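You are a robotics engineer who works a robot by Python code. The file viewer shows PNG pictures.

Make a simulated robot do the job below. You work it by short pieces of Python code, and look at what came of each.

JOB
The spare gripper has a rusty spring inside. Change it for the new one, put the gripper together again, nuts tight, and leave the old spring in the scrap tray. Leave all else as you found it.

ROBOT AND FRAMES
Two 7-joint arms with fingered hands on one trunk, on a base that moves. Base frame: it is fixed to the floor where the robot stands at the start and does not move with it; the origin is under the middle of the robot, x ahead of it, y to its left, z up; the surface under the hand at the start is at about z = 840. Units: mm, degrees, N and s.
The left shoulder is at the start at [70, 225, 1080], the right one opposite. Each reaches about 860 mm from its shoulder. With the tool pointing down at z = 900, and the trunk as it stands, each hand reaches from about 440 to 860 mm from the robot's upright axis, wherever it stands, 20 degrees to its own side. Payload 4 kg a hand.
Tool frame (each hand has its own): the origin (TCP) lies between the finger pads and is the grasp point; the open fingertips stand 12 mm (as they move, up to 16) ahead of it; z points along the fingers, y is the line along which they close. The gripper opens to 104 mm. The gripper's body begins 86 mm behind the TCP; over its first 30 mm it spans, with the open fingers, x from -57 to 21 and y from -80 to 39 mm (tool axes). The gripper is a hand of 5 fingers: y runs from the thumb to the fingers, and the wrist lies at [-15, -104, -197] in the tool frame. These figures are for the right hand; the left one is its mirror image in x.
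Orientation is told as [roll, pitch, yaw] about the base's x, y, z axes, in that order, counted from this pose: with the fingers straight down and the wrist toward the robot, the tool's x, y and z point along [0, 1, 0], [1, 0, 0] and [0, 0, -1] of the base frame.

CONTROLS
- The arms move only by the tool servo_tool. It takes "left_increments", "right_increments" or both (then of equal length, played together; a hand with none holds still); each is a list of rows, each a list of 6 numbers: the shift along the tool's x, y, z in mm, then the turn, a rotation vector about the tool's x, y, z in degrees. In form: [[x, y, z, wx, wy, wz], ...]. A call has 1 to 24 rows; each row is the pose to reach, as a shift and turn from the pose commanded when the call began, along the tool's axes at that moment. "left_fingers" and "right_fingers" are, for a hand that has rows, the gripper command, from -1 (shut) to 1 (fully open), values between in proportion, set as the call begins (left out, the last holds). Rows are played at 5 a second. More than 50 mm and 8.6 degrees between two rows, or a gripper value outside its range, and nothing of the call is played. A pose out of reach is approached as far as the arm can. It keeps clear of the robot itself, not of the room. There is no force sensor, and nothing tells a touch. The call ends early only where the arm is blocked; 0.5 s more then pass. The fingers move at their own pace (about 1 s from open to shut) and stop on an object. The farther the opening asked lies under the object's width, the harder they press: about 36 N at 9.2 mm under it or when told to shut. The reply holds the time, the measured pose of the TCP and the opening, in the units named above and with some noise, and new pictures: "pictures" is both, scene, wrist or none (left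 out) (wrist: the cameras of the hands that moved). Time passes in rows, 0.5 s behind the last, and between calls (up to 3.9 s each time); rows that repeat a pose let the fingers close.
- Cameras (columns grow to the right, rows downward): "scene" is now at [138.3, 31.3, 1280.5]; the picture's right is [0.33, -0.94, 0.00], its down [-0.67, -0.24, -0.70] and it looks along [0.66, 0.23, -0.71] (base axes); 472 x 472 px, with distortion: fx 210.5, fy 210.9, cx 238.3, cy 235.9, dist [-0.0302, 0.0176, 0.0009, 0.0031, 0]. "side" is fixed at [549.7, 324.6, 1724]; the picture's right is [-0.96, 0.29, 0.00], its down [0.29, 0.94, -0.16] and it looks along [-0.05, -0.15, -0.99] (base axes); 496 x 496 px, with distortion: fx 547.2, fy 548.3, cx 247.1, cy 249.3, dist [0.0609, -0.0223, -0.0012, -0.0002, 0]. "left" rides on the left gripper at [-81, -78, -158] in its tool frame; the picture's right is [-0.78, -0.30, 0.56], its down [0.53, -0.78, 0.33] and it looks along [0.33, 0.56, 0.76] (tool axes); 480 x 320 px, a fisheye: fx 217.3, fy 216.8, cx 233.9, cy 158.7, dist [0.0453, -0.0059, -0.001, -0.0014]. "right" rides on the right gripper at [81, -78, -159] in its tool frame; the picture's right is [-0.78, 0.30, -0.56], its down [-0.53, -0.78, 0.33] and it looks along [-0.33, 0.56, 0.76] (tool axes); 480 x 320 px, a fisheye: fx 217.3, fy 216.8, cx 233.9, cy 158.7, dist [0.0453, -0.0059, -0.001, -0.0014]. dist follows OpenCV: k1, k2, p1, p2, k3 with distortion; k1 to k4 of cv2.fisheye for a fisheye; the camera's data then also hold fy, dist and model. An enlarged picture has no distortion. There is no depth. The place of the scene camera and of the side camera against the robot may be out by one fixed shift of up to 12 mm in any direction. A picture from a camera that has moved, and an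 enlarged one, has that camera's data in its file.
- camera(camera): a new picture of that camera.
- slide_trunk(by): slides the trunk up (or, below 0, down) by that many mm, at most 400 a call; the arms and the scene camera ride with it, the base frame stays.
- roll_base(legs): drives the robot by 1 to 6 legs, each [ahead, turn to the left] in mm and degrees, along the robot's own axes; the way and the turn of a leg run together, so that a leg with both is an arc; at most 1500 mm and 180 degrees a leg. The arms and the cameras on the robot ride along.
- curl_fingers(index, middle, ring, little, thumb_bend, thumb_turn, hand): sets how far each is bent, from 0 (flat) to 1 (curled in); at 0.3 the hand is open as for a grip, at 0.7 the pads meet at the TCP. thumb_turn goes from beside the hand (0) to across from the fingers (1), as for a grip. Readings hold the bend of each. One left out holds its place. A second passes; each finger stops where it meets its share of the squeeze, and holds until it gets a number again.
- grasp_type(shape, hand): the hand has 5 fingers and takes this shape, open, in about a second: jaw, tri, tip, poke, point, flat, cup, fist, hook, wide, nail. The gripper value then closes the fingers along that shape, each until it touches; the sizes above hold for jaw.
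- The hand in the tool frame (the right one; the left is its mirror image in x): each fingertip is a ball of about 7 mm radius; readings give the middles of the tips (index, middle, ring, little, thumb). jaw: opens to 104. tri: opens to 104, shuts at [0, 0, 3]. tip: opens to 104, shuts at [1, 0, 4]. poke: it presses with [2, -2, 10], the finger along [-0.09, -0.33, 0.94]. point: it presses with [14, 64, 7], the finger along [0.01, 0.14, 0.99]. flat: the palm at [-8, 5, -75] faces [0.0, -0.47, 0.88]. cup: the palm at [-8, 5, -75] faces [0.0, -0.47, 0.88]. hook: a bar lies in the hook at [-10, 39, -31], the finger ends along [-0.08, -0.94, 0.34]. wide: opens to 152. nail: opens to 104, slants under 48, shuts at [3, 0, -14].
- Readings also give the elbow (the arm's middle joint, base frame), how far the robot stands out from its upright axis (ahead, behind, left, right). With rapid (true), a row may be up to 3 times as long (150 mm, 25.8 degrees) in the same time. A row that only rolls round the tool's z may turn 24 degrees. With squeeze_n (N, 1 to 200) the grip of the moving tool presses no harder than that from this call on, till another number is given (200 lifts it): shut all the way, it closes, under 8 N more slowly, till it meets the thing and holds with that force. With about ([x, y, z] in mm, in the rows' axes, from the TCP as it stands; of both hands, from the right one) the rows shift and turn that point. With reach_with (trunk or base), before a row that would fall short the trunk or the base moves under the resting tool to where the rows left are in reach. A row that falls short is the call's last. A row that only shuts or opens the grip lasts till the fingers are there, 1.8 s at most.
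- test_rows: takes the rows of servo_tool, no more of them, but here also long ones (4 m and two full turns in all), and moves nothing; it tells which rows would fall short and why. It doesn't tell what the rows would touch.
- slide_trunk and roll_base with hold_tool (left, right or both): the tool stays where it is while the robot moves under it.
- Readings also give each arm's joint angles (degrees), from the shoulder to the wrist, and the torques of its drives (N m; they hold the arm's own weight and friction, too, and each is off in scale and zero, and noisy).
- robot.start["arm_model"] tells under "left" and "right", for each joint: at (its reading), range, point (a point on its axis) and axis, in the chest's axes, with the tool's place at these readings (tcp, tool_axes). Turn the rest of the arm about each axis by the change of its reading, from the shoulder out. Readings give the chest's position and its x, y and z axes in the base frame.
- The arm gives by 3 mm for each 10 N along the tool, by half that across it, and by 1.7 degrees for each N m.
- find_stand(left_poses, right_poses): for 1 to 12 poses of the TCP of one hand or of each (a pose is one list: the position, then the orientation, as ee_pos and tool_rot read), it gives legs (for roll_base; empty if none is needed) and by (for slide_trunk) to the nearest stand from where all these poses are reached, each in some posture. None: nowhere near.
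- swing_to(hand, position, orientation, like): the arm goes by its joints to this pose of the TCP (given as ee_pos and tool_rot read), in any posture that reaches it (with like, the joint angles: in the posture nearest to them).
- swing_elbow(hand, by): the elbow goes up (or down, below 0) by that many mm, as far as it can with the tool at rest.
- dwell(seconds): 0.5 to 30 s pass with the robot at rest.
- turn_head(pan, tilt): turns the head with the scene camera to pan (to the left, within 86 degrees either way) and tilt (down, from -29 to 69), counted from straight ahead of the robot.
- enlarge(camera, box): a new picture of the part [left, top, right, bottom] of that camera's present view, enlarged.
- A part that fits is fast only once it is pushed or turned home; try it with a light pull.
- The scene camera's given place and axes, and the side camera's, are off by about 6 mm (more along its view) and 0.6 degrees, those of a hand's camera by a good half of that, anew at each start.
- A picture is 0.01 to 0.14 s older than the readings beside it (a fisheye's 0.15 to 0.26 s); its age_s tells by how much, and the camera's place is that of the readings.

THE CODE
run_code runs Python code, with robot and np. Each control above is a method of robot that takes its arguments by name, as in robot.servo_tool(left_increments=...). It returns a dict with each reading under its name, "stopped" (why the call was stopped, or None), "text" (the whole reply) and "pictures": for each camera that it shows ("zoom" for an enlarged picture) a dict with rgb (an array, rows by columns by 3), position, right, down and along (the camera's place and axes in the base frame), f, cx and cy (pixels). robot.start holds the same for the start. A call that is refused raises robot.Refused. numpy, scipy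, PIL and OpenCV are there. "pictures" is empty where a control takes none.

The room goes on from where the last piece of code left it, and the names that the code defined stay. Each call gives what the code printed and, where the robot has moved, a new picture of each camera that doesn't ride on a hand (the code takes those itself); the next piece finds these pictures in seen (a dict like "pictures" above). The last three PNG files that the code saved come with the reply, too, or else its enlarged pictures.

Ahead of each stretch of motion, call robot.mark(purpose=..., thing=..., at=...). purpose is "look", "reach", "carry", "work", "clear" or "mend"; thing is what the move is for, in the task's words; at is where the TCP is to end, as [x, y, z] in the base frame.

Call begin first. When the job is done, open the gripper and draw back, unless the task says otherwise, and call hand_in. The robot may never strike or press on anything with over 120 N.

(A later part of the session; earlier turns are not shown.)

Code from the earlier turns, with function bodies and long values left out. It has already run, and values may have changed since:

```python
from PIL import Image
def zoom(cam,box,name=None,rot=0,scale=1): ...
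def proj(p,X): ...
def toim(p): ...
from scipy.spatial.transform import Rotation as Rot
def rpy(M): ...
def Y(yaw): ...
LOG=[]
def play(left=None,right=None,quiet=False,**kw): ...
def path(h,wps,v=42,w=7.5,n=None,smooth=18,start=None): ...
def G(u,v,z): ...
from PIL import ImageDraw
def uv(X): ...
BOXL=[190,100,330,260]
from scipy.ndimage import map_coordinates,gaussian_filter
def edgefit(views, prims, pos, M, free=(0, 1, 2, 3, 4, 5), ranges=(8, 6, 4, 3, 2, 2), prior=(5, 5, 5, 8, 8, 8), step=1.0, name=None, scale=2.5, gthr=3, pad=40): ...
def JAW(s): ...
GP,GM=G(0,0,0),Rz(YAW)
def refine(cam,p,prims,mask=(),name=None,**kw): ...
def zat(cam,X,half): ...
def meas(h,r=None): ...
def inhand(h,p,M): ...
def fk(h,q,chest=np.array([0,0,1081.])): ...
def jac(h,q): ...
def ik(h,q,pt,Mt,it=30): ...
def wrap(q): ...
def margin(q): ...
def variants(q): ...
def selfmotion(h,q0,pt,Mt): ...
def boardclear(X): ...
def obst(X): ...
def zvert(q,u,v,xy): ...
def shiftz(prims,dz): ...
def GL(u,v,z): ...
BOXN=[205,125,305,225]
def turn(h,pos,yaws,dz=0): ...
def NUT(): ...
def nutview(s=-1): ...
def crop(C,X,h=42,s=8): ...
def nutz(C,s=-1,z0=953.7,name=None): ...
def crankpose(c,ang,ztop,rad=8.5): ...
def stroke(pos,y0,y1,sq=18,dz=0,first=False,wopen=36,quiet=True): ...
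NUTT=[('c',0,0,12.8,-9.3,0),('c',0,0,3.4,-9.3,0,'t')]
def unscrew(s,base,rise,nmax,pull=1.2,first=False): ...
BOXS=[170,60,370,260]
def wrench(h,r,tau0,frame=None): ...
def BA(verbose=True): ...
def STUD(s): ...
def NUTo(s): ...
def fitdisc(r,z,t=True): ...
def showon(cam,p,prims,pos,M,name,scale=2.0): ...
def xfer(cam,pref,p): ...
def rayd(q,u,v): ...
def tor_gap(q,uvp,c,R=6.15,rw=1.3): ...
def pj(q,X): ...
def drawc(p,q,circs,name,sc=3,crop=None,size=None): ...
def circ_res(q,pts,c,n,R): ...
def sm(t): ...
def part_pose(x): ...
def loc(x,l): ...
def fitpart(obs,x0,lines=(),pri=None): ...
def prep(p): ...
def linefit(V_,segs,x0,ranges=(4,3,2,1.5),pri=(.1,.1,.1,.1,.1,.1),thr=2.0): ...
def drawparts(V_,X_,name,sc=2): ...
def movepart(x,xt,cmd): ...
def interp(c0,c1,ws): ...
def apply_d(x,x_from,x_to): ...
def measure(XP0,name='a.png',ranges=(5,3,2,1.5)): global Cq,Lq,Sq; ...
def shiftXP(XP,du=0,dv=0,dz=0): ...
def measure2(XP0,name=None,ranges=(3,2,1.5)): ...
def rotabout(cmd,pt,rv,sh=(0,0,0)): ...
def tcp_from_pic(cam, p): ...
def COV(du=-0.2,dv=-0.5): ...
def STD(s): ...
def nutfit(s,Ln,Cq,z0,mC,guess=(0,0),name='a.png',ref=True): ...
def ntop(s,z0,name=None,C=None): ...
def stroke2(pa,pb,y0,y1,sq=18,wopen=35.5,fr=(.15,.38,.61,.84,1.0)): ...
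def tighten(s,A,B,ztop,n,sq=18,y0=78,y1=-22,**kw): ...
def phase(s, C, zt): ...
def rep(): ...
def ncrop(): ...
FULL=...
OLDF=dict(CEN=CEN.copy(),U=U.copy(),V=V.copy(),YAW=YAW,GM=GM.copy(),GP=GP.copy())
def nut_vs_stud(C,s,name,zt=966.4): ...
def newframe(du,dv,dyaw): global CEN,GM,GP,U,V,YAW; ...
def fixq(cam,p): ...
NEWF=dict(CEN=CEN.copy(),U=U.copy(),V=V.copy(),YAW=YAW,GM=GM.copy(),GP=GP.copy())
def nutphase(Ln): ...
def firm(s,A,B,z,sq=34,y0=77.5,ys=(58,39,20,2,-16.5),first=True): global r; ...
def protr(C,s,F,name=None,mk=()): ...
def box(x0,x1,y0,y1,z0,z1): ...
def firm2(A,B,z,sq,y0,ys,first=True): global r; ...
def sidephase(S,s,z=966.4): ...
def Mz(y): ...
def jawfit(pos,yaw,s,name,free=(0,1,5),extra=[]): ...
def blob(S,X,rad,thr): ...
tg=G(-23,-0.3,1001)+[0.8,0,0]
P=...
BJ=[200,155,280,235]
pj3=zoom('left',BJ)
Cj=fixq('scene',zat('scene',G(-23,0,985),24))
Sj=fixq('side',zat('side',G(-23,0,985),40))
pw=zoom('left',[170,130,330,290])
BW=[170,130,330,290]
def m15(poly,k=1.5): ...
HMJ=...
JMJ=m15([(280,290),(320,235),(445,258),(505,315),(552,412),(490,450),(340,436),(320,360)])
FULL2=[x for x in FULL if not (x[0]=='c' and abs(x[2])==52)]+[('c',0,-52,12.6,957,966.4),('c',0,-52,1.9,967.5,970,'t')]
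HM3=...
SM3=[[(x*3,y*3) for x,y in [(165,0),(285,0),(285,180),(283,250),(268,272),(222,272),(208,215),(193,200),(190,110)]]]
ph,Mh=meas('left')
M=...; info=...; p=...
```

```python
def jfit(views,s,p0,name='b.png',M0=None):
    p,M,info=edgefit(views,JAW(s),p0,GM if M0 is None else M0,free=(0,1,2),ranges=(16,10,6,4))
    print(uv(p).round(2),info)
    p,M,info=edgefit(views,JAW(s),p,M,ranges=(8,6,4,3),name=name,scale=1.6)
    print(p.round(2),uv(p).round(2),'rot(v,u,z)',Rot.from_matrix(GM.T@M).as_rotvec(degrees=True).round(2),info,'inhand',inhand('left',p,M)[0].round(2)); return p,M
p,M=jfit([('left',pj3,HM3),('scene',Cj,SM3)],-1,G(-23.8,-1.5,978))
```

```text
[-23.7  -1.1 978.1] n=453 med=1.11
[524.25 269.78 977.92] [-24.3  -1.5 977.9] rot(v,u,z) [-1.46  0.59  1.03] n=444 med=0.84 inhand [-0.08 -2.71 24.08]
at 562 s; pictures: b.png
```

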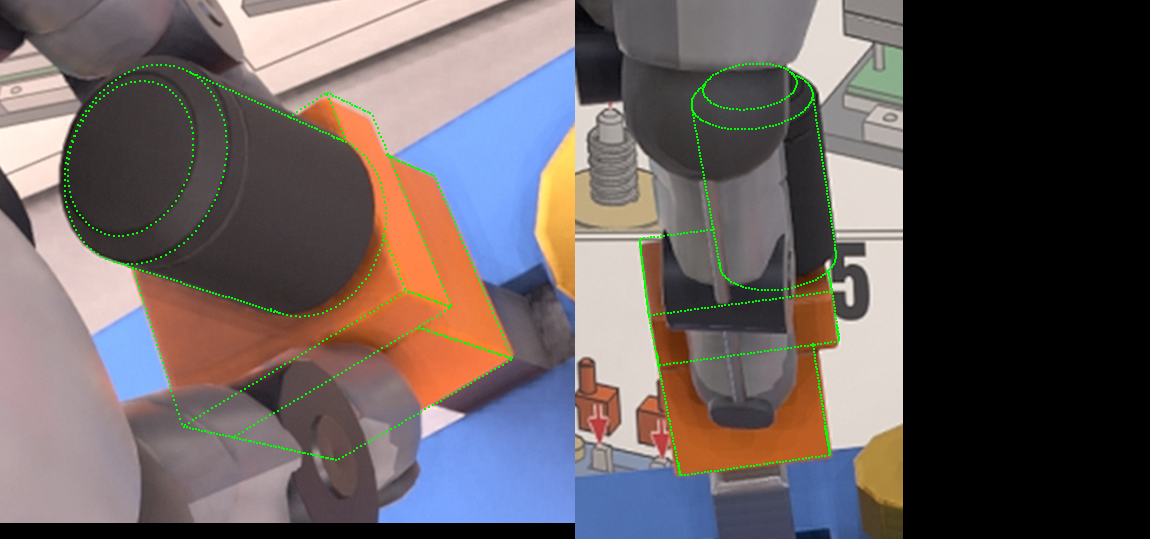

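```python
relR=inhand('left',p,M)
des=np.array([527.0,272.9])
P=path('left',[((des[0]+0.2,des[1]+0.1,995.3),29.7)],v=4)
r=play(left=P+[P[-1]])
```

```text
t=562.4 left pos [529.1 272.5 995.8] rot [-0.1, 0.0, 29.7] dpos [ 1.9 -0.5  0.5] drot [-0.1 -0.   0. ] w 14.3 stopped None
   tips [[-1.1, 13.7, 3.2], [8.3, -1.7, -57.9], [25.5, -5.2, -65.4], [35.7, -6.0, -71.1], [-0.5, -17.8, 2.7]] q [128.8, 53.6, -116.3, 115.3, 75.4, -84.4, 88.6] tau [12.51, -3.75, 7.14, -2.63, -0.85, 0.14, -0.02]
at 562 s; pictures: scene, side
```

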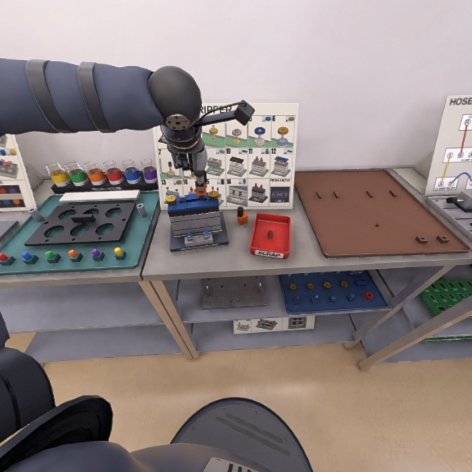

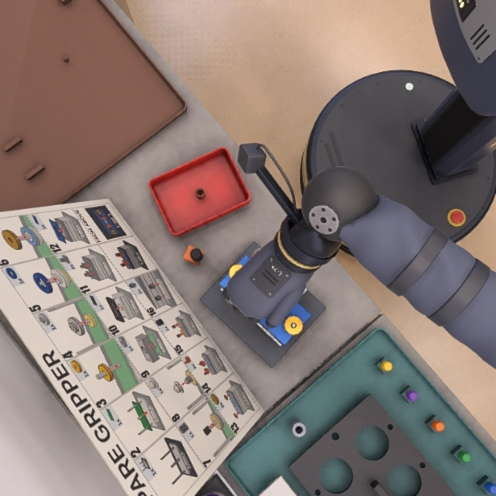

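```python
def jawlook(s,rel,HM=HM3,SM=None,uc=None):
    global pw,pj3,Cj
    pw=zoom('left',BW); pj3=zoom('left',BJ); ph,Mh=meas('left')
    refine('left',pw,FULL2,mask=[HMJ,JMJ],free=(0,1,2),prior=(2,2,2,.5,.5,.5))
    xfer('left',pw,pj3)
    p0=ph+Mh@rel[0]; M0=Mh@rel[1]
    Cj=fixq('scene',zat('scene',p0+[0,0,7.5],24))
    print('pred',uv(p0).round(2))
    return jfit([('left',pj3,HM),('scene',Cj,SM or SM3)],s,p0,M0=M0)
p,M=jawlook(-1,relR)
```

```text
refine left object seen shifted by (u,v,z) [ 0.   0.8 -1. ] rot [0. 0. 0.] n=1616 med=0.83
pred [-24.5   1.4 971.7]
[-24.4  -0.8 975.1] n=444 med=1.08
[524.64 270.13 975.81] [-24.2  -0.9 975.8] rot(v,u,z) [-0.65  0.61 -1.37] n=423 med=0.90 inhand [ 0.19 -5.05 19.99]
at 562 s; pictures: b.png
```

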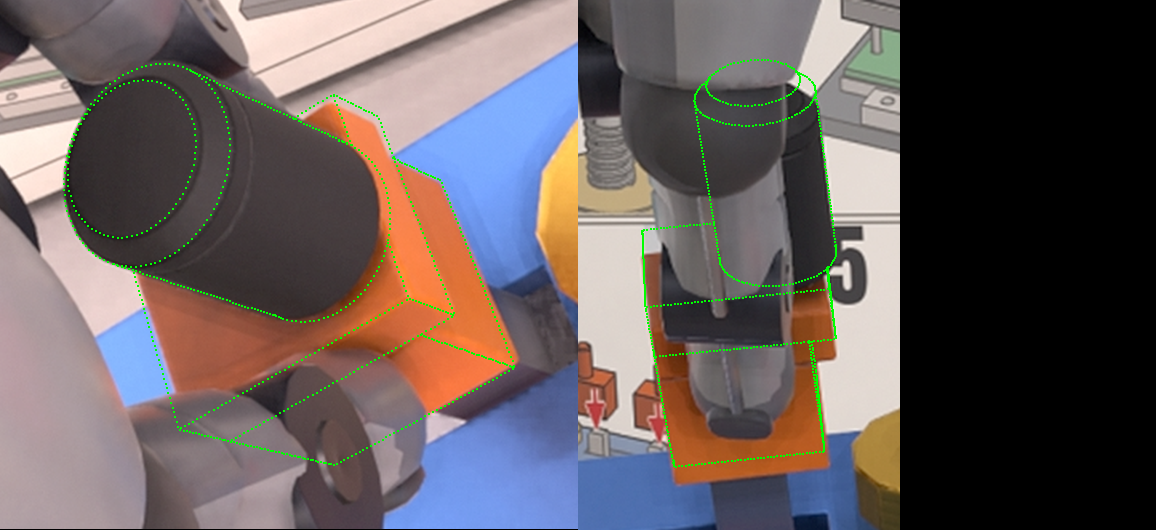

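```python
rr=robot.camera(camera='left'); print(rr.keys()); print(rr['text'][:600]); print({k:v for k,v in rr['pictures']['left'].items() if k!='rgb'})
```

```text
dict_keys(['stopped', 'text', 'taken', 'pictures'])
taken
{'position': array([ 499.4,  164.5, 1154.6]), 'right': array([ 0.1271, -0.8213, -0.5561]), 'down': array([-0.9394,  0.0802, -0.3332]), 'along': array([ 0.3183,  0.5647, -0.7614]), 'f': 217.3, 'cx': 233.9, 'cy': 158.7, 'fy': 216.8, 'dist': array([ 0.0453, -0.0059, -0.001 , -0.0014]), 'model': 'fisheye', 'age_s': 0.228}
at 562 s; pictures: none, as the robot has not moved
```

```python
p1=np.array([525.1,273.3,994.8])
r=play(left=[(p1+[0,0,0.3],Y(29.9)),(p1+[0,0,0.1],Y(29.9)),(p1,Y(29.9))])
ph,Mh=meas('left'); print('pred',uv(ph+Mh@relR[0]).round(2))
p,M=jawlook(-1,relR)
```

```text
t=563.1 left pos [524.6 274.  995.5] rot [-0.1, 0.0, 29.8] dpos [-0.5  0.7  0.7] drot [-0.1 -0.  -0.1] w 14.3 stopped None
   tips [[-1.1, 13.7, 3.2], [8.3, -1.7, -57.9], [25.5, -5.2, -65.4], [35.7, -6.0, -71.1], [-0.5, -17.8, 2.7]] q [128.9, 54.0, -116.2, 115.9, 75.3, -84.6, 88.8] tau [12.29, -4.79, 7.12, -2.78, -0.71, 0.09, -0.02]
pred [-20.9  -1.7 971.4]
refine left object seen shifted by (u,v,z) [-0.4 -0.9  1.7] rot [0. 0. 0.] n=1630 med=0.53
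pred [-20.9  -1.7 971.4]
[-22.2  -1.6 971.7] n=512 med=1.15
[522.59 271.48 971.72] [-22.   -2.  971.7] rot(v,u,z) [-0.79  0.99  0.93] n=466 med=0.75 inhand [-1.14 -3.   23.78]
at 563 s; pictures: scene, side, b.png
```

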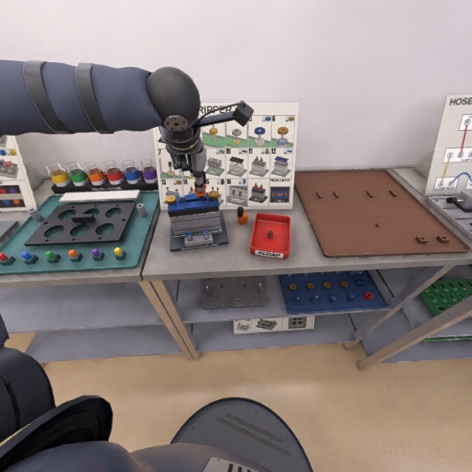

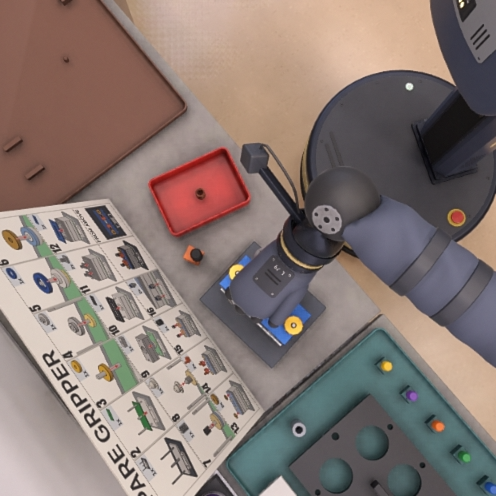

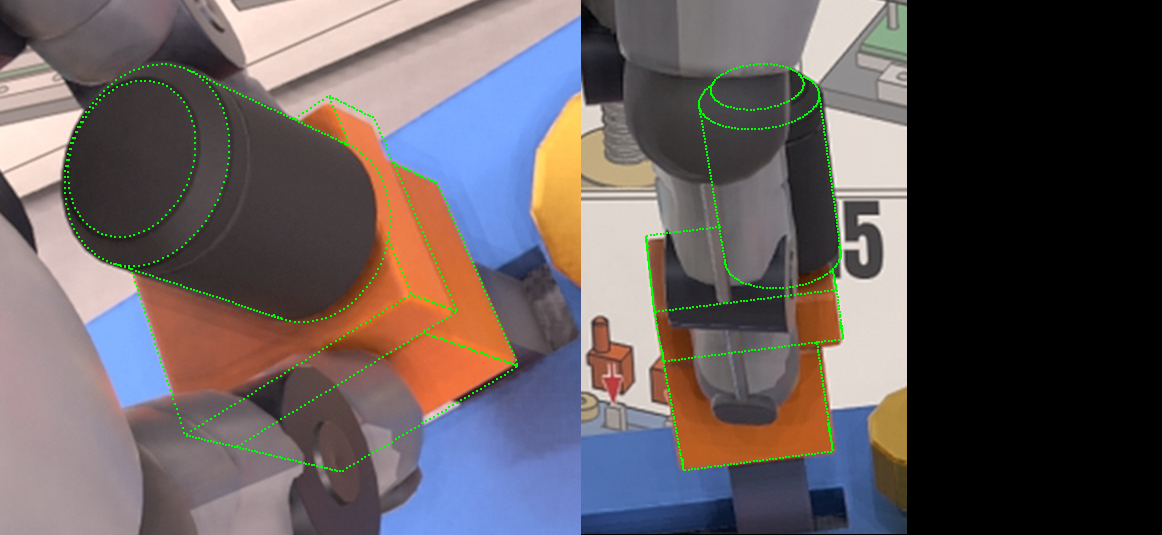

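```python
xy=np.array([526.2,273.0])
rows=[(np.r_[525.7,273.1,994.8],Y(29.8))]+[(np.r_[xy,z],Y(29.8)) for z in (994.6,994.2,993.4,992.2,990.8,989.5,988.8,988.7)]
r=play(left=rows)
ph,Mh=meas('left'); print('pred',uv(ph+Mh@relR[0]).round(2))
p,M=jawlook(-1,relR)
```

```text
t=565.2 left pos [524.9 274.2 989.9] rot [-0.2, 0.0, 29.7] dpos [-1.3  1.2  1.2] drot [-0.2 -0.1 -0.1] w 14.3 stopped None
   tips [[-1.1, 13.7, 3.2], [8.3, -1.7, -57.9], [25.5, -5.2, -65.4], [35.7, -6.0, -71.1], [0.3, -16.6, 1.9]] q [128.1, 54.1, -116.4, 116.1, 74.6, -84.1, 89.2] tau [11.87, -3.6, 6.79, -2.38, -0.85, 0.1, 0.04]
pred [-21.   -1.4 965.8]
refine left object seen shifted by (u,v,z) [-0.7  0.   2.4] rot [0. 0. 0.] n=1635 med=0.53
pred [-21.   -1.4 965.8]
[-22.7  -0.9 964.7] n=493 med=1.13
[524.05 271.67 964.37] [-22.6  -0.7 964.4] rot(v,u,z) [-1.55  0.87 -2.07] n=468 med=0.83 inhand [-1.68 -1.99 25.53]
at 565 s; pictures: scene, side, b.png
```

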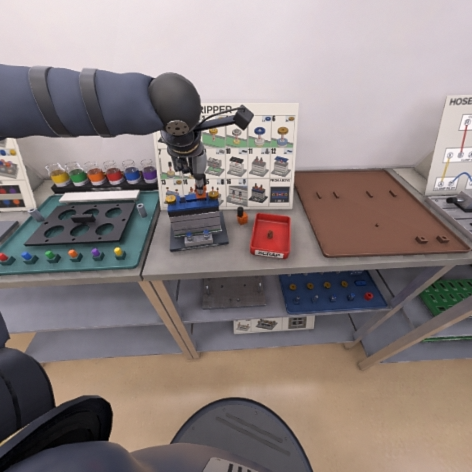

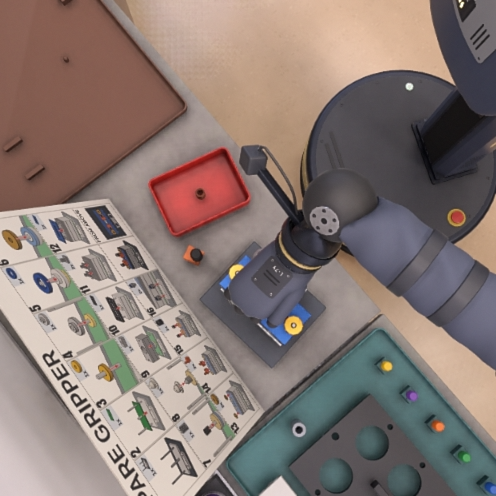

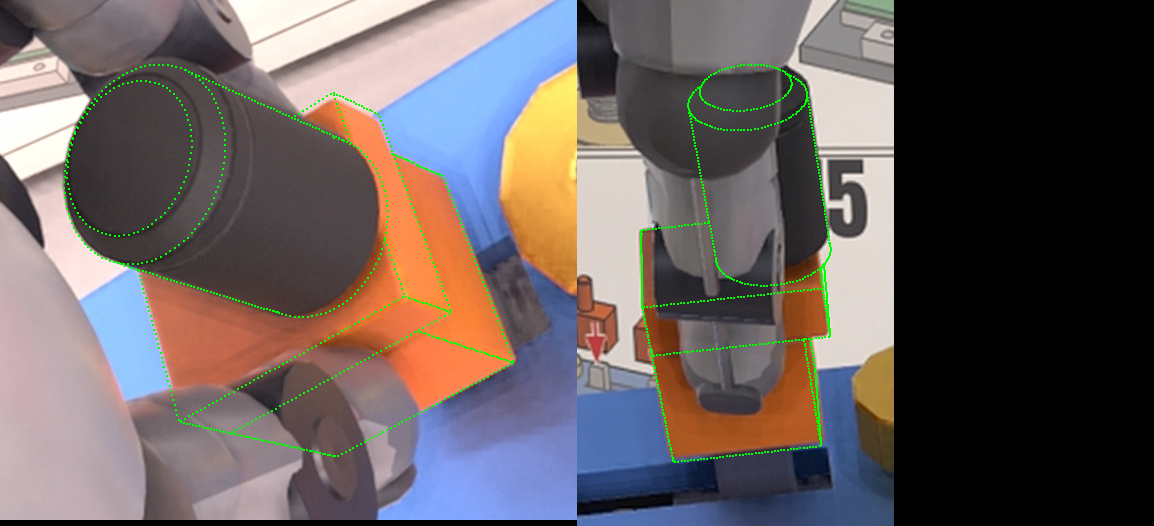

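```python
robot.mark(purpose="work",thing="right jaw (press home on its post)",at=[526.8,272.3,975])
xy2=np.array([526.8,272.3])
rows=[(np.r_[xy+(xy2-xy)*f,z],Y(30.2)) for f,z in ((.3,986.5),(.6,983.5),(.9,980.5),(1,978),(1,976),(1,974.8),(1,974.6))]
r=play(left=rows)
ph,Mh=meas('left'); print('pred',uv(ph+Mh@relR[0]).round(2))
p,M=jawlook(-1,relR)
toim(Cj).resize((944,944),Image.BICUBIC).save('c.png')
```

```text
t=566.8 left pos [525.6 272.7 977.4] rot [-0.1, -0.1, 30.1] dpos [-1.2  0.4  2.8] drot [-0.  -0.1 -0.1] w 14.3 stopped None
   tips [[-1.1, 13.7, 3.2], [8.3, -1.7, -57.9], [25.5, -5.2, -65.4], [35.7, -6.0, -71.1], [0.3, -16.6, 1.9]] q [126.6, 54.0, -116.9, 116.7, 72.9, -83.6, 91.0] tau [11.03, -4.34, 6.23, -2.37, -0.54, 0.09, -0.06]
pred [-22.6  -1.5 953.3]
refine left object seen shifted by (u,v,z) [-0.5 -0.3  2.4] rot [0. 0. 0.] n=1672 med=0.49
pred [-22.6  -1.5 953.3]
[-23.2  -0.9 953.2] n=503 med=1.25
[524.3  271.21 952.98] [-23.1  -0.7 953. ] rot(v,u,z) [-1.4   0.58 -0.98] n=475 med=1.02 inhand [-0.6  -1.91 24.42]
at 567 s; pictures: scene, side, b.png, c.png
```

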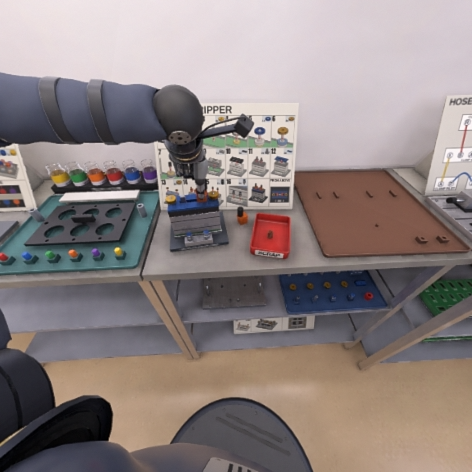

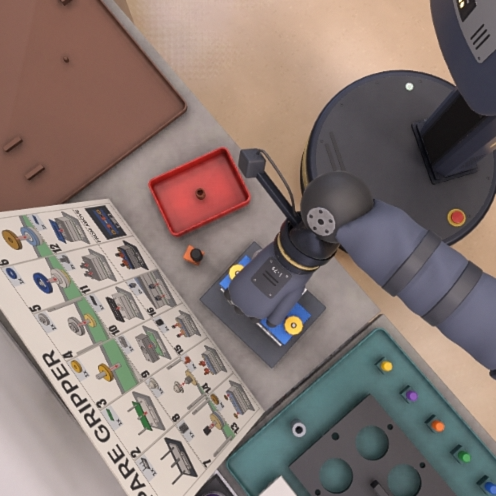

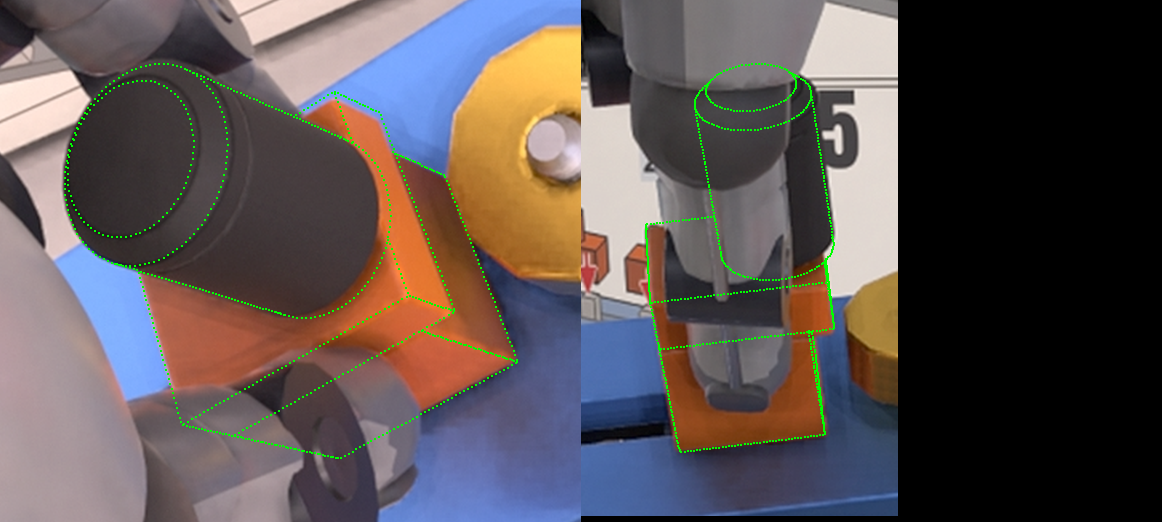

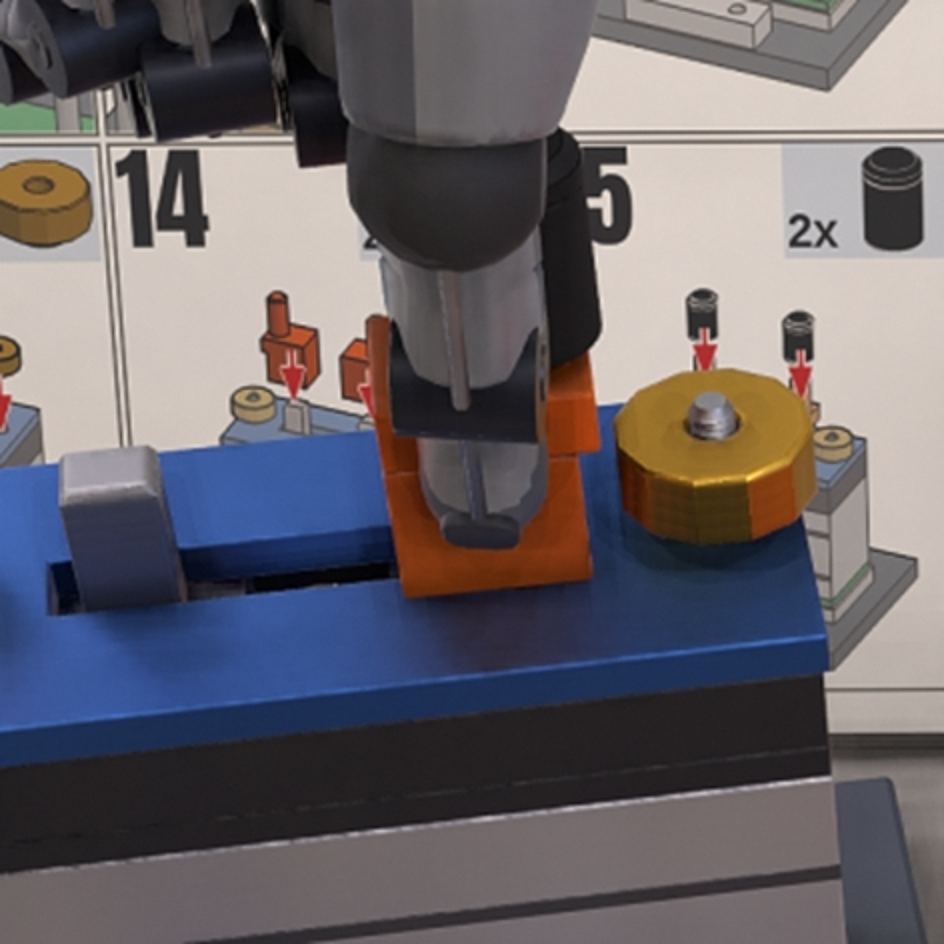

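```python
for i,(rr,c) in enumerate(LOG[:70]):
    p_=np.array(rr['left_ee_pos'])
    print(i,rr['time_s'],p_,(p_-c['left'][0]).round(1),rr['left_grip_width'],rr.get('left_shape'),rr['left_joint torques'][:4], rr['left_fingertips'][0],rr['left_fingertips'][4])
```

```text
[497.6 311.7 977.8] [ 0.2 -0.3 -0.7] 14.3 tri [10.26, 7.02, 5.61, -3.98] [-6.6, 16.9, 5.5] [0.0, -14.9, 3.2]
3 8.2 [ 497.9  311.3 1008. ] [ 0.5 -0.7  0. ] 9.5 tri [10.52, 7.24, 5.91, -4.54] [-10.1, 7.7, 2.6] [-1.9, -12.2, 1.4]
4 9.5 [ 497.4  311.6 1120.3] [-0.  -0.4  0.3] 10.9 tri [9.2, 7.44, 5.3, -4.69] [-8.8, 9.7, 3.7] [-3.3, -12.1, 3.1]
5 12.0 [597.3 182.2 873.5] [-0.6  0.4 -1.2] 12.8 tri [16.84, 1.08, 6.54, -2.24] [-8.8, 9.7, 3.7] [-0.9, -14.0, 2.7]
6 12.9 [598.4 183.1 866.4] [0.5 1.3 0. ] 12.8 tri [16.33, 1.84, 6.78, -2.16] [-8.8, 9.7, 3.7] [-0.9, -14.0, 2.7]
7 14.6 [598.3 183.1 866.5] [0.4 1.3 0.1] 45.9 tri [16.32, 1.16, 6.5, -2.04] [-8.7, 28.9, 2.9] [0.3, -29.7, 3.3]
8 16.9 [ 470.7  258.7 1101.2] [ 0.7 -1.3  1.2] 46.2 tri [9.17, 6.74, 6.32, -3.99] [-9.1, 29.2, 2.7] [0.3, -29.7, 3.3]
9 27.7 [519.7 268.4 978.9] [-0.1 -0.  -0.1] 41.1 tip [12.34, -1.29, 7.09, -1.1] [0.9, 28.6, 4.5] [-0.3, -28.8, 3.1]
10 29.4 [519.9 268.5 978.7] [ 0.1  0.1 -0.3] 15.0 tip [12.82, -1.78, 7.33, -1.02] [0.4, 13.8, 4.2] [-0.1, -16.2, 3.7]
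11 31.2 [ 520.1  266.1 1007.8] [ 0.3 -2.3 -0.2] 14.9 tip [12.77, -2.54, 7.36, -2.03] [0.4, 13.8, 4.2] [-0.1, -16.2, 3.7]
12 33.9 [684.1 -50.5 869.4] [ 0.2 -1.1  1.4] 14.9 tip [20.11, 0.71, 6.34, 0.19] [0.4, 13.8, 4.2] [-1.0, -15.6, 3.1]
13 34.4 [684.  -50.3 868.9] [ 0.1 -0.9  3.9] 15.0 tip [16.45, 0.67, 5.17, 0.03] [0.4, 13.8, 4.2] [-1.0, -15.6, 3.1]
14 35.9 [684.3 -49.3 865.4] [0.4 0.1 0.4] 44.1 tip [20.3, 0.23, 6.57, -0.23] [0.3, 29.1, 4.1] [-0.4, -31.5, 2.4]
15 39.0 [533.1 244.1 966.9] [ 1.7 -0.1 -0.1] 44.1 tip [12.02, -1.23, 7.79, -1.11] [0.3, 29.1, 4.1] [-0.4, -31.5, 2.4]
16 40.9 [533.  244.1 966.7] [ 1.6 -0.1 -0.3] 18.7 tip [13.16, -0.65, 8.31, -0.67] [-0.3, 16.7, 4.2] [-0.6, -16.2, 1.8]
17 43.0 [533.4 243.9 966.7] [ 2.  -0.3 -0.3] 18.7 tip [15.86, -0.53, 5.48, -2.56] [-0.3, 16.7, 4.2] [-0.6, -16.2, 1.8]
18 45.7 [532.  244.2 967.1] [ 0.6  0.  -0.2] 40.0 tip [11.76, -3.32, 7.62, -1.7] [-1.1, 26.2, 4.0] [-0.2, -27.2, 2.6]
19 48.5 [532.6 244.2 966.7] [ 1.2  0.  -0.9] 20.8 tip [14.52, -2.03, 5.31, -2.18] [-0.1, 16.2, 4.3] [-1.9, -18.0, 2.1]
20 51.2 [530.9 243.9 968.4] [-0.5 -0.3  0.8] 38.8 tip [11.64, -4.93, 7.85, -2.13] [0.2, 25.9, 3.9] [-0.1, -27.1, 2.6]
21 54.1 [532.4 244.2 967.5] [ 1.   0.  -0.4] 20.6 tip [16.45, -1.65, 5.73, -2.08] [-0.4, 17.1, 4.2] [-0.4, -17.0, 2.7]
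22 55.0 [532.6 243.7 966.5] [ 1.2 -0.5 -3.9] 20.5 tip [17.6, -1.11, 7.77, -2.62] [-0.4, 17.1, 4.2] [-0.4, -17.0, 2.7]
23 57.7 [530.1 243.9 968.3] [-1.3 -0.3  0.5] 38.8 tip [11.85, -4.63, 7.41, -1.67] [0.1, 26.4, 4.6] [0.0, -27.3, 3.1]
24 60.6 [534.  245.5 968.4] [ 2.6  1.3 -1.4] 20.4 tip [15.26, -2.23, 6.46, -2.37] [0.1, 16.8, 3.4] [-4.0, -18.2, 3.2]
25 63.2 [531.9 244.2 967.9] [ 0.5  0.  -0.1] 38.1 tip [11.75, -4.91, 7.88, -2.55] [-0.2, 25.9, 2.9] [-0.4, -27.5, 2.4]
26 66.0 [532.1 244.5 967.7] [ 0.7  0.3 -2.3] 20.3 tip [16.8, -2.07, 7.41, -3.61] [-0.8, 17.3, 4.6] [-1.0, -17.2, 3.1]
27 68.7 [531.9 244.8 967.2] [ 0.5  0.6 -1. ] 38.1 tip [11.54, -3.81, 7.83, -2.14] [0.0, 25.8, 3.8] [0.0, -27.6, 3.2]
28 71.4 [536.7 244.7 968.4] [ 5.3  0.5 -1.9] 18.0 tip [15.62, -1.97, 7.06, -1.22] [-0.4, 15.6, 3.9] [-6.7, -16.0, 2.2]
29 74.0 [532.2 242.5 968.5] [ 0.8 -1.7  0. ] 40.4 tip [11.87, -3.85, 7.67, -1.81] [0.2, 26.0, 4.1] [0.1, -26.7, 2.0]
30 76.5 [532.5 243.5 969.8] [ 1.1 -0.7 -0.8] 21.1 tip [16.6, -2.32, 7.48, -2.76] [0.2, 17.5, 4.0] [-1.7, -16.9, 2.5]
31 79.0 [532.6 243.8 968.1] [ 1.2 -0.4 -0.6] 37.7 tip [11.7, -3.64, 7.74, -2.15] [-0.3, 26.0, 4.6] [0.7, -26.5, 3.2]
32 81.6 [533.7 244.3 968.3] [ 2.3  0.1 -2.5] 16.3 tip [15.99, -2.3, 6.5, -2.75] [-0.4, 15.9, 2.9] [-0.3, -18.1, 2.4]
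33 84.1 [532.5 245.1 968.6] [ 0.3  0.7 -0.4] 38.1 tip [11.58, -3.76, 8.11, -1.78] [0.4, 25.6, 4.1] [-0.4, -27.7, 3.3]
34 86.6 [533.  244.5 969.1] [ 0.8  0.1 -1.4] 18.5 tip [16.41, -2.23, 7.44, -3.27] [-0.7, 15.6, 4.3] [-0.1, -17.8, 3.0]
35 89.3 [532.  245.  969.2] [-0.2  0.6 -0. ] 36.7 tip [11.69, -3.75, 7.45, -1.69] [-0.2, 26.4, 4.4] [0.2, -26.5, 3.5]
36 92.1 [532.3 245.3 969.1] [ 0.1  0.9 -1.6] 18.3 tip [15.8, -2.69, 7.12, -2.87] [-0.6, 16.2, 4.2] [0.8, -17.7, 2.8]
37 94.8 [532.1 244.5 969.1] [-0.1  0.1 -0.4] 37.1 tip [11.61, -3.58, 7.36, -1.82] [-0.2, 26.3, 4.4] [-0.4, -26.7, 3.4]
38 97.2 [532.5 245.1 969.4] [ 0.3  0.7 -1.6] 20.2 tip [15.63, -2.26, 7.03, -3.07] [0.4, 16.1, 4.2] [0.1, -17.9, 3.3]
39 99.8 [532.2 244.8 969.3] [-0.   0.4 -0.5] 39.5 tip [11.9, -4.49, 7.62, -2.29] [0.3, 26.7, 3.8] [-0.6, -26.4, 3.0]
40 102.3 [532.2 244.8 969.5] [-0.   0.4 -1.7] 19.7 tip [15.49, -2.2, 7.11, -2.37] [0.6, 17.1, 3.6] [0.1, -18.5, 2.8]
41 104.9 [531.7 244.5 969.4] [-0.5  0.1 -0.6] 37.4 tip [11.65, -3.92, 7.81, -2.36] [0.0, 25.6, 4.3] [0.3, -27.2, 3.2]
42 107.5 [533.3 244.6 970.3] [ 1.1  0.2 -1.2] 17.8 tip [15.45, -2.39, 6.69, -2.8] [-0.2, 15.9, 4.0] [0.0, -17.6, 3.1]
43 110.6 [526.7 240.6 997.1] [-0.9 -0.2 -0.9] 38.2 tip [12.82, -3.16, 6.69, -2.41] [0.0, 25.8, 4.8] [-0.2, -27.1, 3.4]
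44 116.2 [517.9 239.7 982.2] [-0.3  0.3  1.2] 0.0 poke [12.32, -3.64, 6.65, -2.61] [-2.9, 1.7, 3.7] [-6.2, -2.7, -41.1]
45 119.8 [521.4 245.1 981.4] [0.4 3.7 1.9] 0.0 poke [9.31, -4.86, 5.72, -0.78] [-1.1, 7.0, 4.9] [-6.2, -2.7, -41.1]
46 120.8 [528.8 242.8 993.5] [ 0.2 -1.  -0.5] 0.0 poke [13.09, -3.42, 6.66, -2.57] [-3.1, -3.2, 2.8] [-6.2, -2.7, -41.1]
47 123.6 [532.1 244.  970.4] [0.5 0.2 0.1] 37.6 tip [11.84, -3.89, 7.72, -1.95] [-0.2, 26.8, 4.7] [-0.1, -27.0, 3.0]
48 126.2 [532.9 243.9 970.9] [ 1.3  0.1 -0.9] 19.7 tip [15.37, -1.37, 5.99, -2.07] [-0.8, 16.7, 4.6] [-2.4, -16.8, 2.8]
49 128.7 [532.1 243.5 970.9] [ 0.5 -0.3  0.4] 35.7 tip [11.59, -4.21, 7.75, -1.7] [-0.5, 24.6, 4.1] [0.1, -26.3, 2.8]
50 131.2 [533.5 245.8 970.9] [ 1.9  2.  -1.1] 17.6 tip [16.51, -2.19, 7.57, -1.99] [-0.2, 16.0, 4.2] [0.2, -18.0, 2.6]
51 133.7 [532.7 243.2 970.7] [ 1.1 -0.6 -0.1] 37.5 tip [11.84, -4.33, 8.06, -1.96] [-0.6, 26.2, 3.9] [-0.4, -26.7, 2.7]
52 136.3 [532.3 242.9 972.2] [ 0.7 -0.9 -0. ] 20.5 tip [15.16, -1.95, 6.22, -2.35] [1.0, 16.9, 4.4] [-0.3, -17.2, 2.3]
53 137.9 [ 531.8  243.3 1000. ] [ 0.2 -0.5  0.8] 22.0 tip [15.47, -2.38, 6.13, -3.27] [-0.7, 16.8, 4.2] [-1.5, -17.9, 0.6]
54 140.2 [522.3 167.4 856.5] [0.3 0.4 1. ] 19.5 tip [15.44, -0.13, 6.13, -1.49] [-0.4, 17.3, 4.4] [-0.9, -17.9, 2.1]
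55 140.9 [522.  165.8 854. ] [ 0.  -1.2  0.5] 19.5 tip [15.25, -0.78, 5.81, -1.91] [-0.4, 17.3, 4.4] [-0.9, -17.9, 2.1]
56 142.4 [521.9 165.8 854. ] [-0.1 -1.2  0.5] 32.0 tip [15.28, -0.23, 5.96, -2.0] [0.0, 24.3, 5.1] [0.3, -24.6, 3.0]
57 145.7 [484.8 336.8 968.3] [0.7 0.2 1.3] 38.1 tip [8.15, -6.91, 7.29, -1.57] [-0.1, 25.1, 4.6] [0.8, -27.0, 3.3]
58 148.8 [484.9 337.4 966.5] [ 0.8  0.5 -0.5] 19.3 tip [11.04, -4.08, 5.64, -1.7] [-1.0, 17.8, 3.8] [1.4, -16.1, 1.9]
59 151.3 [483.4 336.9 967.9] [-0.7  0.   0.9] 38.3 tip [8.27, -6.35, 7.6, -1.73] [0.0, 24.9, 4.3] [-0.1, -25.4, 3.1]
60 154.1 [485.1 337.3 966.7] [ 1.   0.4 -0.6] 22.6 tip [11.97, -3.11, 5.74, -1.89] [0.1, 16.8, 4.6] [-1.0, -17.9, 1.6]
61 156.6 [484.  335.7 967.7] [-0.1 -1.2  0.3] 37.5 tip [8.16, -6.06, 7.81, -1.39] [-0.1, 24.8, 4.6] [0.5, -25.0, 3.0]
62 159.1 [485.2 337.8 967.3] [ 1.1  0.9 -0.3] 19.6 tip [11.78, -4.08, 5.8, -1.67] [0.3, 17.4, 4.2] [-0.7, -17.5, 3.5]
63 161.6 [483.9 337.6 967.7] [-0.2  0.7 -0. ] 36.7 tip [9.07, -6.56, 7.82, -1.66] [0.2, 24.8, 3.8] [-0.3, -25.7, 2.7]
64 164.1 [483.1 337.2 967.3] [-1.   0.3 -0.7] 18.3 tip [12.34, -4.72, 6.67, -2.36] [-3.3, 17.2, 4.1] [-0.8, -17.1, 1.8]
65 166.6 [485.5 337.4 969.4] [1.4 0.5 1.5] 35.4 tip [8.32, -6.1, 7.77, -1.5] [0.0, 25.3, 3.3] [-0.1, -26.3, 3.0]
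66 169.3 [483.2 338.  968.1] [-0.9  1.1 -0.1] 21.0 tip [12.14, -4.08, 5.92, -2.09] [-3.6, 16.1, 4.5] [-1.3, -17.2, 2.0]
67 171.8 [483.8 336.2 967.9] [-0.3 -0.7 -0.3] 36.2 tip [9.35, -5.75, 7.83, -1.03] [0.1, 24.7, 4.3] [-0.5, -26.0, 1.8]
68 174.5 [486.3 338.  967.7] [ 2.2  1.1 -0.8] 17.4 tip [12.0, -3.11, 5.35, -1.42] [0.2, 16.3, 3.3] [-1.5, -17.7, 3.1]
69 177.0 [485.1 336.4 968. ] [ 1.  -0.5 -0.4] 36.0 tip [8.36, -6.14, 7.51, -0.93] [-0.3, 25.1, 4.5] [0.1, -25.8, 3.0]
at 567 s; pictures: none, as the robot has not moved
```

```python
rows=[(np.r_[xy2,z],Y(30.3)) for z in (973,971.8,971.6)]
r=play(left=rows)
def jz(s,zb=953.3):
    C=fixq('scene',zat('scene',G(s*23,0,965),16)); return C
Cp=jz(-1); toim(Cp).resize((944,944),Image.BICUBIC).save('a.png')
```

```text
t=567.5 left pos [526.6 273.2 974.9] rot [-0.2, -0.3, 30.2] dpos [-0.2  0.9  3.3] drot [-0.  -0.4 -0.1] w 14.4 stopped None
   tips [[-1.1, 13.7, 3.2], [8.3, -1.7, -57.9], [25.5, -5.2, -65.4], [35.7, -6.0, -71.1], [0.3, -16.6, 1.9]] q [126.4, 54.1, -116.8, 116.8, 72.6, -83.5, 91.2] tau [8.68, -3.43, 4.03, -1.39, -0.13, -0.07, -0.05]
at 568 s; pictures: scene, side, a.png
```

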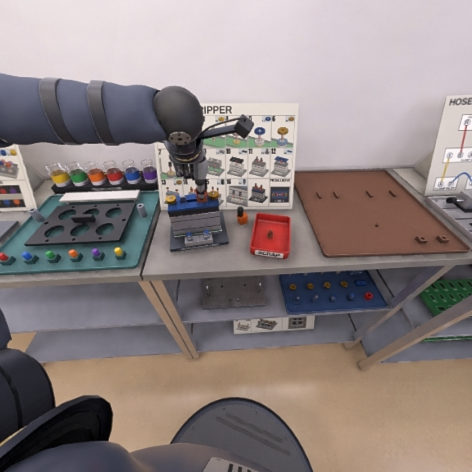

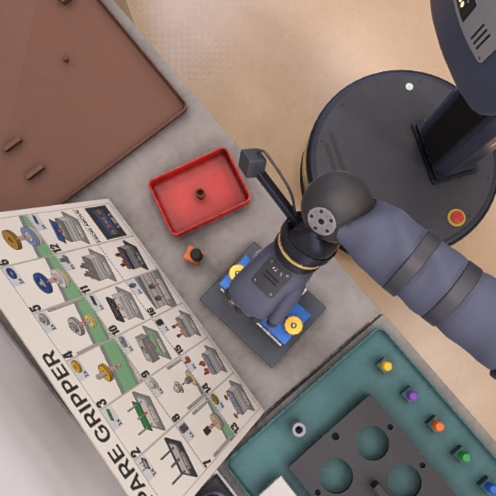

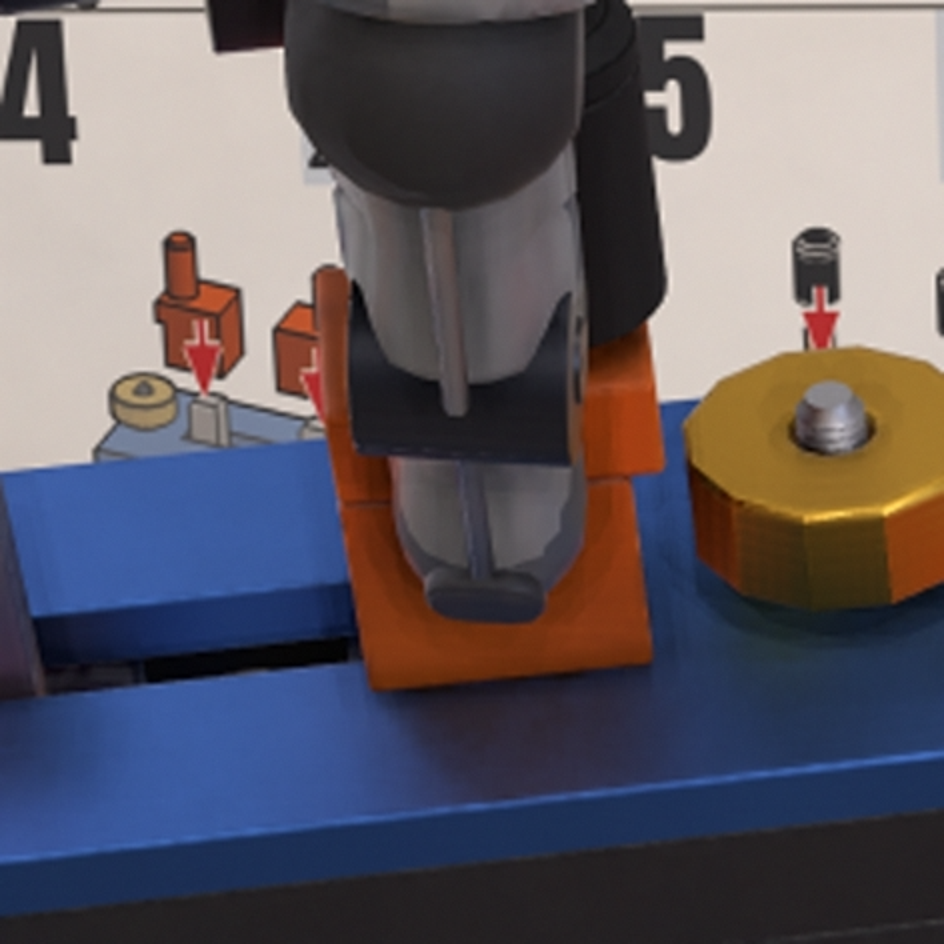

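```python
def edgez(C,u,v=-0.5-11,z0=953.3,w=8):
    # height of the jaw's lower front edge in a scene picture, for a given v
    q=C['_q']; im=C['rgb'].astype(float); red=gaussian_filter(im[...,0]-im[...,2],0.8)
    zs=np.arange(z0-5,z0+6,0.02); out=[]
    for uu in np.linspace(u-w,u+w,9):
        P_=np.asarray(proj(q,np.array([G(uu,v,z) for z in zs]))).reshape(-1,2)
        val=map_coordinates(red,[P_[:,1],P_[:,0]],order=1); out.append(zs[np.argmax(gaussian_filter(np.gradient(val),8))])
    return np.round([np.mean(out[:3]),np.mean(out[3:6]),np.mean(out[6:])],2)
print('before',edgez(Cj,-23),'now',edgez(Cp,-23))
pjn=zoom('left',BJ)
W=Image.new('RGB',(960,480)); W.paste(toim(pj3),(0,0)); W.paste(toim(pjn),(480,0)); W.save('a.png')
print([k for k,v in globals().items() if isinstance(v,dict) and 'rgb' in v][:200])
```

```text
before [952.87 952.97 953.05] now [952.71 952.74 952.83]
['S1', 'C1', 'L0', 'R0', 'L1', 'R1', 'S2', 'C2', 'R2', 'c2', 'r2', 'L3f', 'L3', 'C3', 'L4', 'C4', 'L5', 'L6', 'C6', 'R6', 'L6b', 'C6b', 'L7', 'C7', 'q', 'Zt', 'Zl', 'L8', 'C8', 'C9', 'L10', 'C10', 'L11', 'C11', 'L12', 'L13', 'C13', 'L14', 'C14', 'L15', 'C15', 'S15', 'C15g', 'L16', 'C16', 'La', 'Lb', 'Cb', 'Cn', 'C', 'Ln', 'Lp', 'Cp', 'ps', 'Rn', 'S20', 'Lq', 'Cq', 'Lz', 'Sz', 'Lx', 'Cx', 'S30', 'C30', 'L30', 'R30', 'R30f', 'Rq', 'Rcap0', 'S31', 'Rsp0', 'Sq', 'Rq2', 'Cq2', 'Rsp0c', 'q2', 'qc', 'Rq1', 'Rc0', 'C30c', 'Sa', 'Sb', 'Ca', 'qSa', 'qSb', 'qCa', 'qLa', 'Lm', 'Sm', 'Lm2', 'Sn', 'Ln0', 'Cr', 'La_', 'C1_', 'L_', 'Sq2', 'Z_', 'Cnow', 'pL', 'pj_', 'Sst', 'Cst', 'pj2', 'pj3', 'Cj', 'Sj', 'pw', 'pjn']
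at 568 s; pictures: a.png
```

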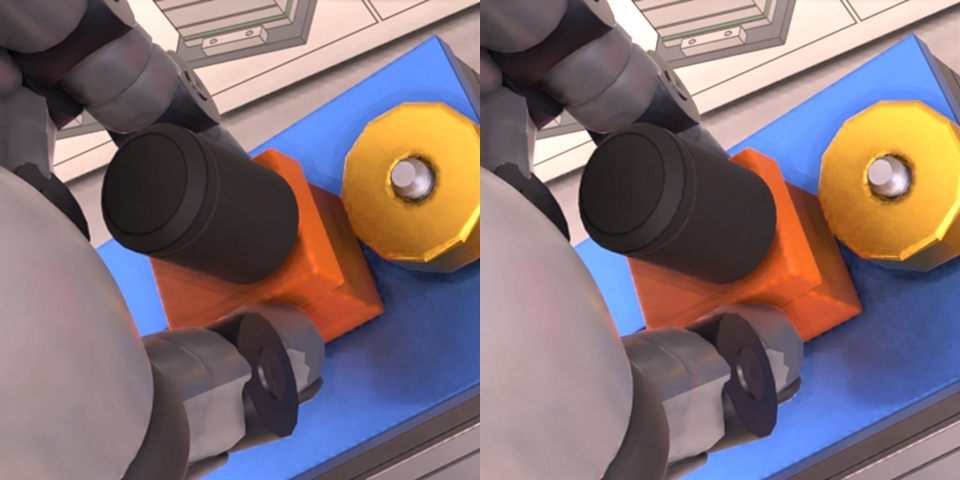

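```python
robot.mark(purpose="work",thing="right jaw (light pull to check the fit)",at=[526.6,272.5,980])
rows=[(np.r_[526.6,272.5,z],Y(30.3)) for z in (974.5,977,978.7,979.6,980.0,980.1)]
r=play(left=rows)
Cq=jz(-1); print('edge z',edgez(Cq,-23))
pjn2=zoom('left',BJ)
W=Image.new('RGB',(960,480)); W.paste(toim(pjn),(0,0)); W.paste(toim(pjn2),(480,0)); W.save('a.png')
W=Image.new('RGB',(944,472)); W.paste(toim(Cp),(0,0)); W.paste(toim(Cq),(472,0)); W.save('b.png')
```

```text
t=568.9 left pos [526.1 273.1 980. ] rot [-0.2, -0.1, 30.2] dpos [-0.5  0.6 -0.1] drot [-0.1 -0.2 -0.1] w 14.3 stopped None
   tips [[-1.1, 13.7, 3.2], [8.3, -1.7, -57.9], [25.5, -5.2, -65.4], [35.7, -6.0, -71.1], [0.3, -16.6, 1.9]] q [126.8, 54.0, -116.4, 116.6, 73.3, -84.1, 90.6] tau [13.04, -3.52, 7.15, -2.24, -0.71, 0.02, 0.04]
edge z [955.67 955.79 955.91]
at 569 s; pictures: scene, side, a.png, b.png
```

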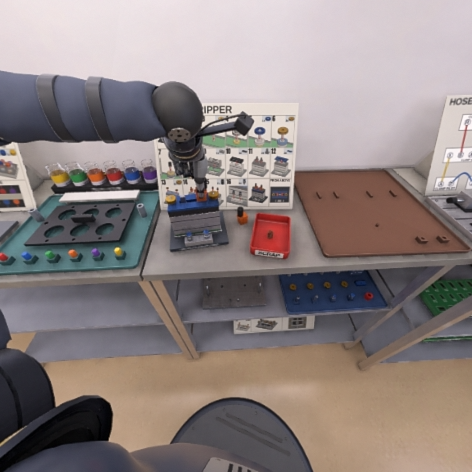

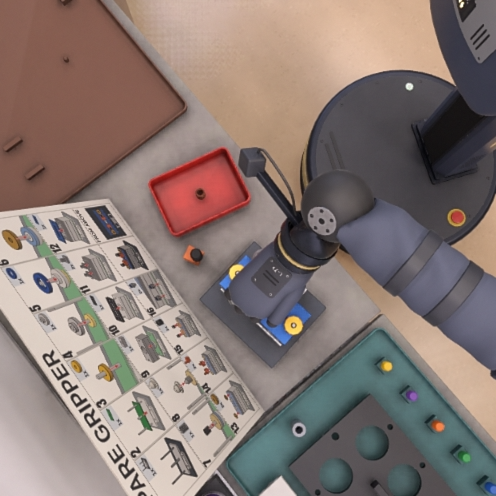

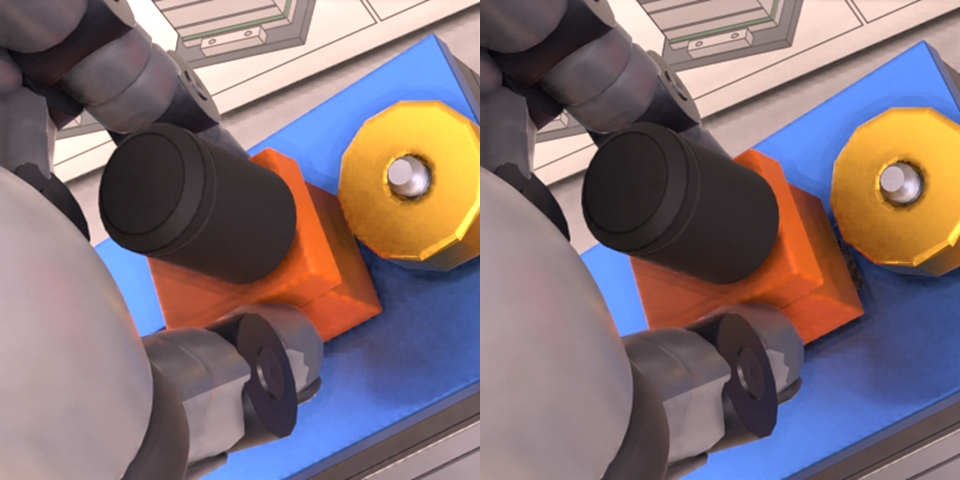

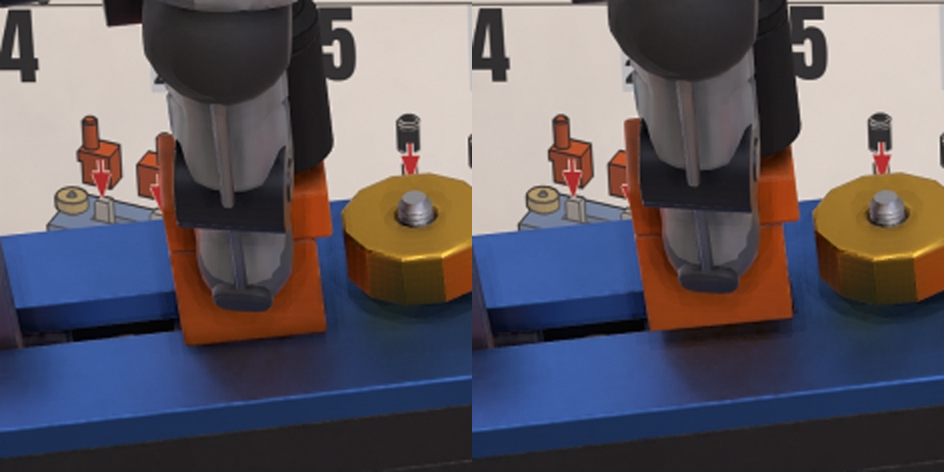

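```python
names=['S1','C1','L0','R0','L1','R1','S2','C2','R2','c2','r2','L3f','L3','C3','L4','C4']
W=Image.new('RGB',(4*300,4*300)); d=ImageDraw.Draw(W)
for i,n in enumerate(names):
    W.paste(toim(globals()[n]).resize((300,300)),((i%4)*300,(i//4)*300)); d.text(((i%4)*300+4,(i//4)*300+4),n,fill=(255,0,0))
W.save('a.png'); print(OLDF,NEWF)
import os; print(len(os.listdir('.')),sorted(os.listdir('.'))[:80])
```

```text
{'CEN': array([508.61718523, 290.23860849, 970.679918  ]), 'U': array([-0.4571888 ,  0.88936966,  0.        ]), 'V': array([0.88936966, 0.4571888 , 0.        ]), 'YAW': np.float64(27.205854293648585), 'GM': array([[ 0.88936966, -0.4571888 ,  0.        ],
       [ 0.4571888 ,  0.88936966,  0.        ],
       [ 0.        ,  0.        ,  1.        ]]), 'GP': array([508.61718523, 290.23860849,   0.        ])} {'CEN': array([513.16547449, 291.45230732, 970.679918  ]), 'U': array([-0.5076264,  0.8615773,  0.       ]), 'V': array([0.8615773, 0.5076264, 0.       ]), 'YAW': np.float64(30.505854293648586), 'GM': array([[ 0.8615773, -0.5076264,  0.       ],
       [ 0.5076264,  0.8615773,  0.       ],
       [ 0.       ,  0.       ,  1.       ]]), 'GP': array([513.16547449, 291.45230732,   0.        ])}
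11 ['.link', '.mark', '.new', '.shown', 'a.png', 'b.png', 'c.png', 'f.png', 'now.json', 'pics', 'printed.txt']
at 569 s; pictures: a.png
```

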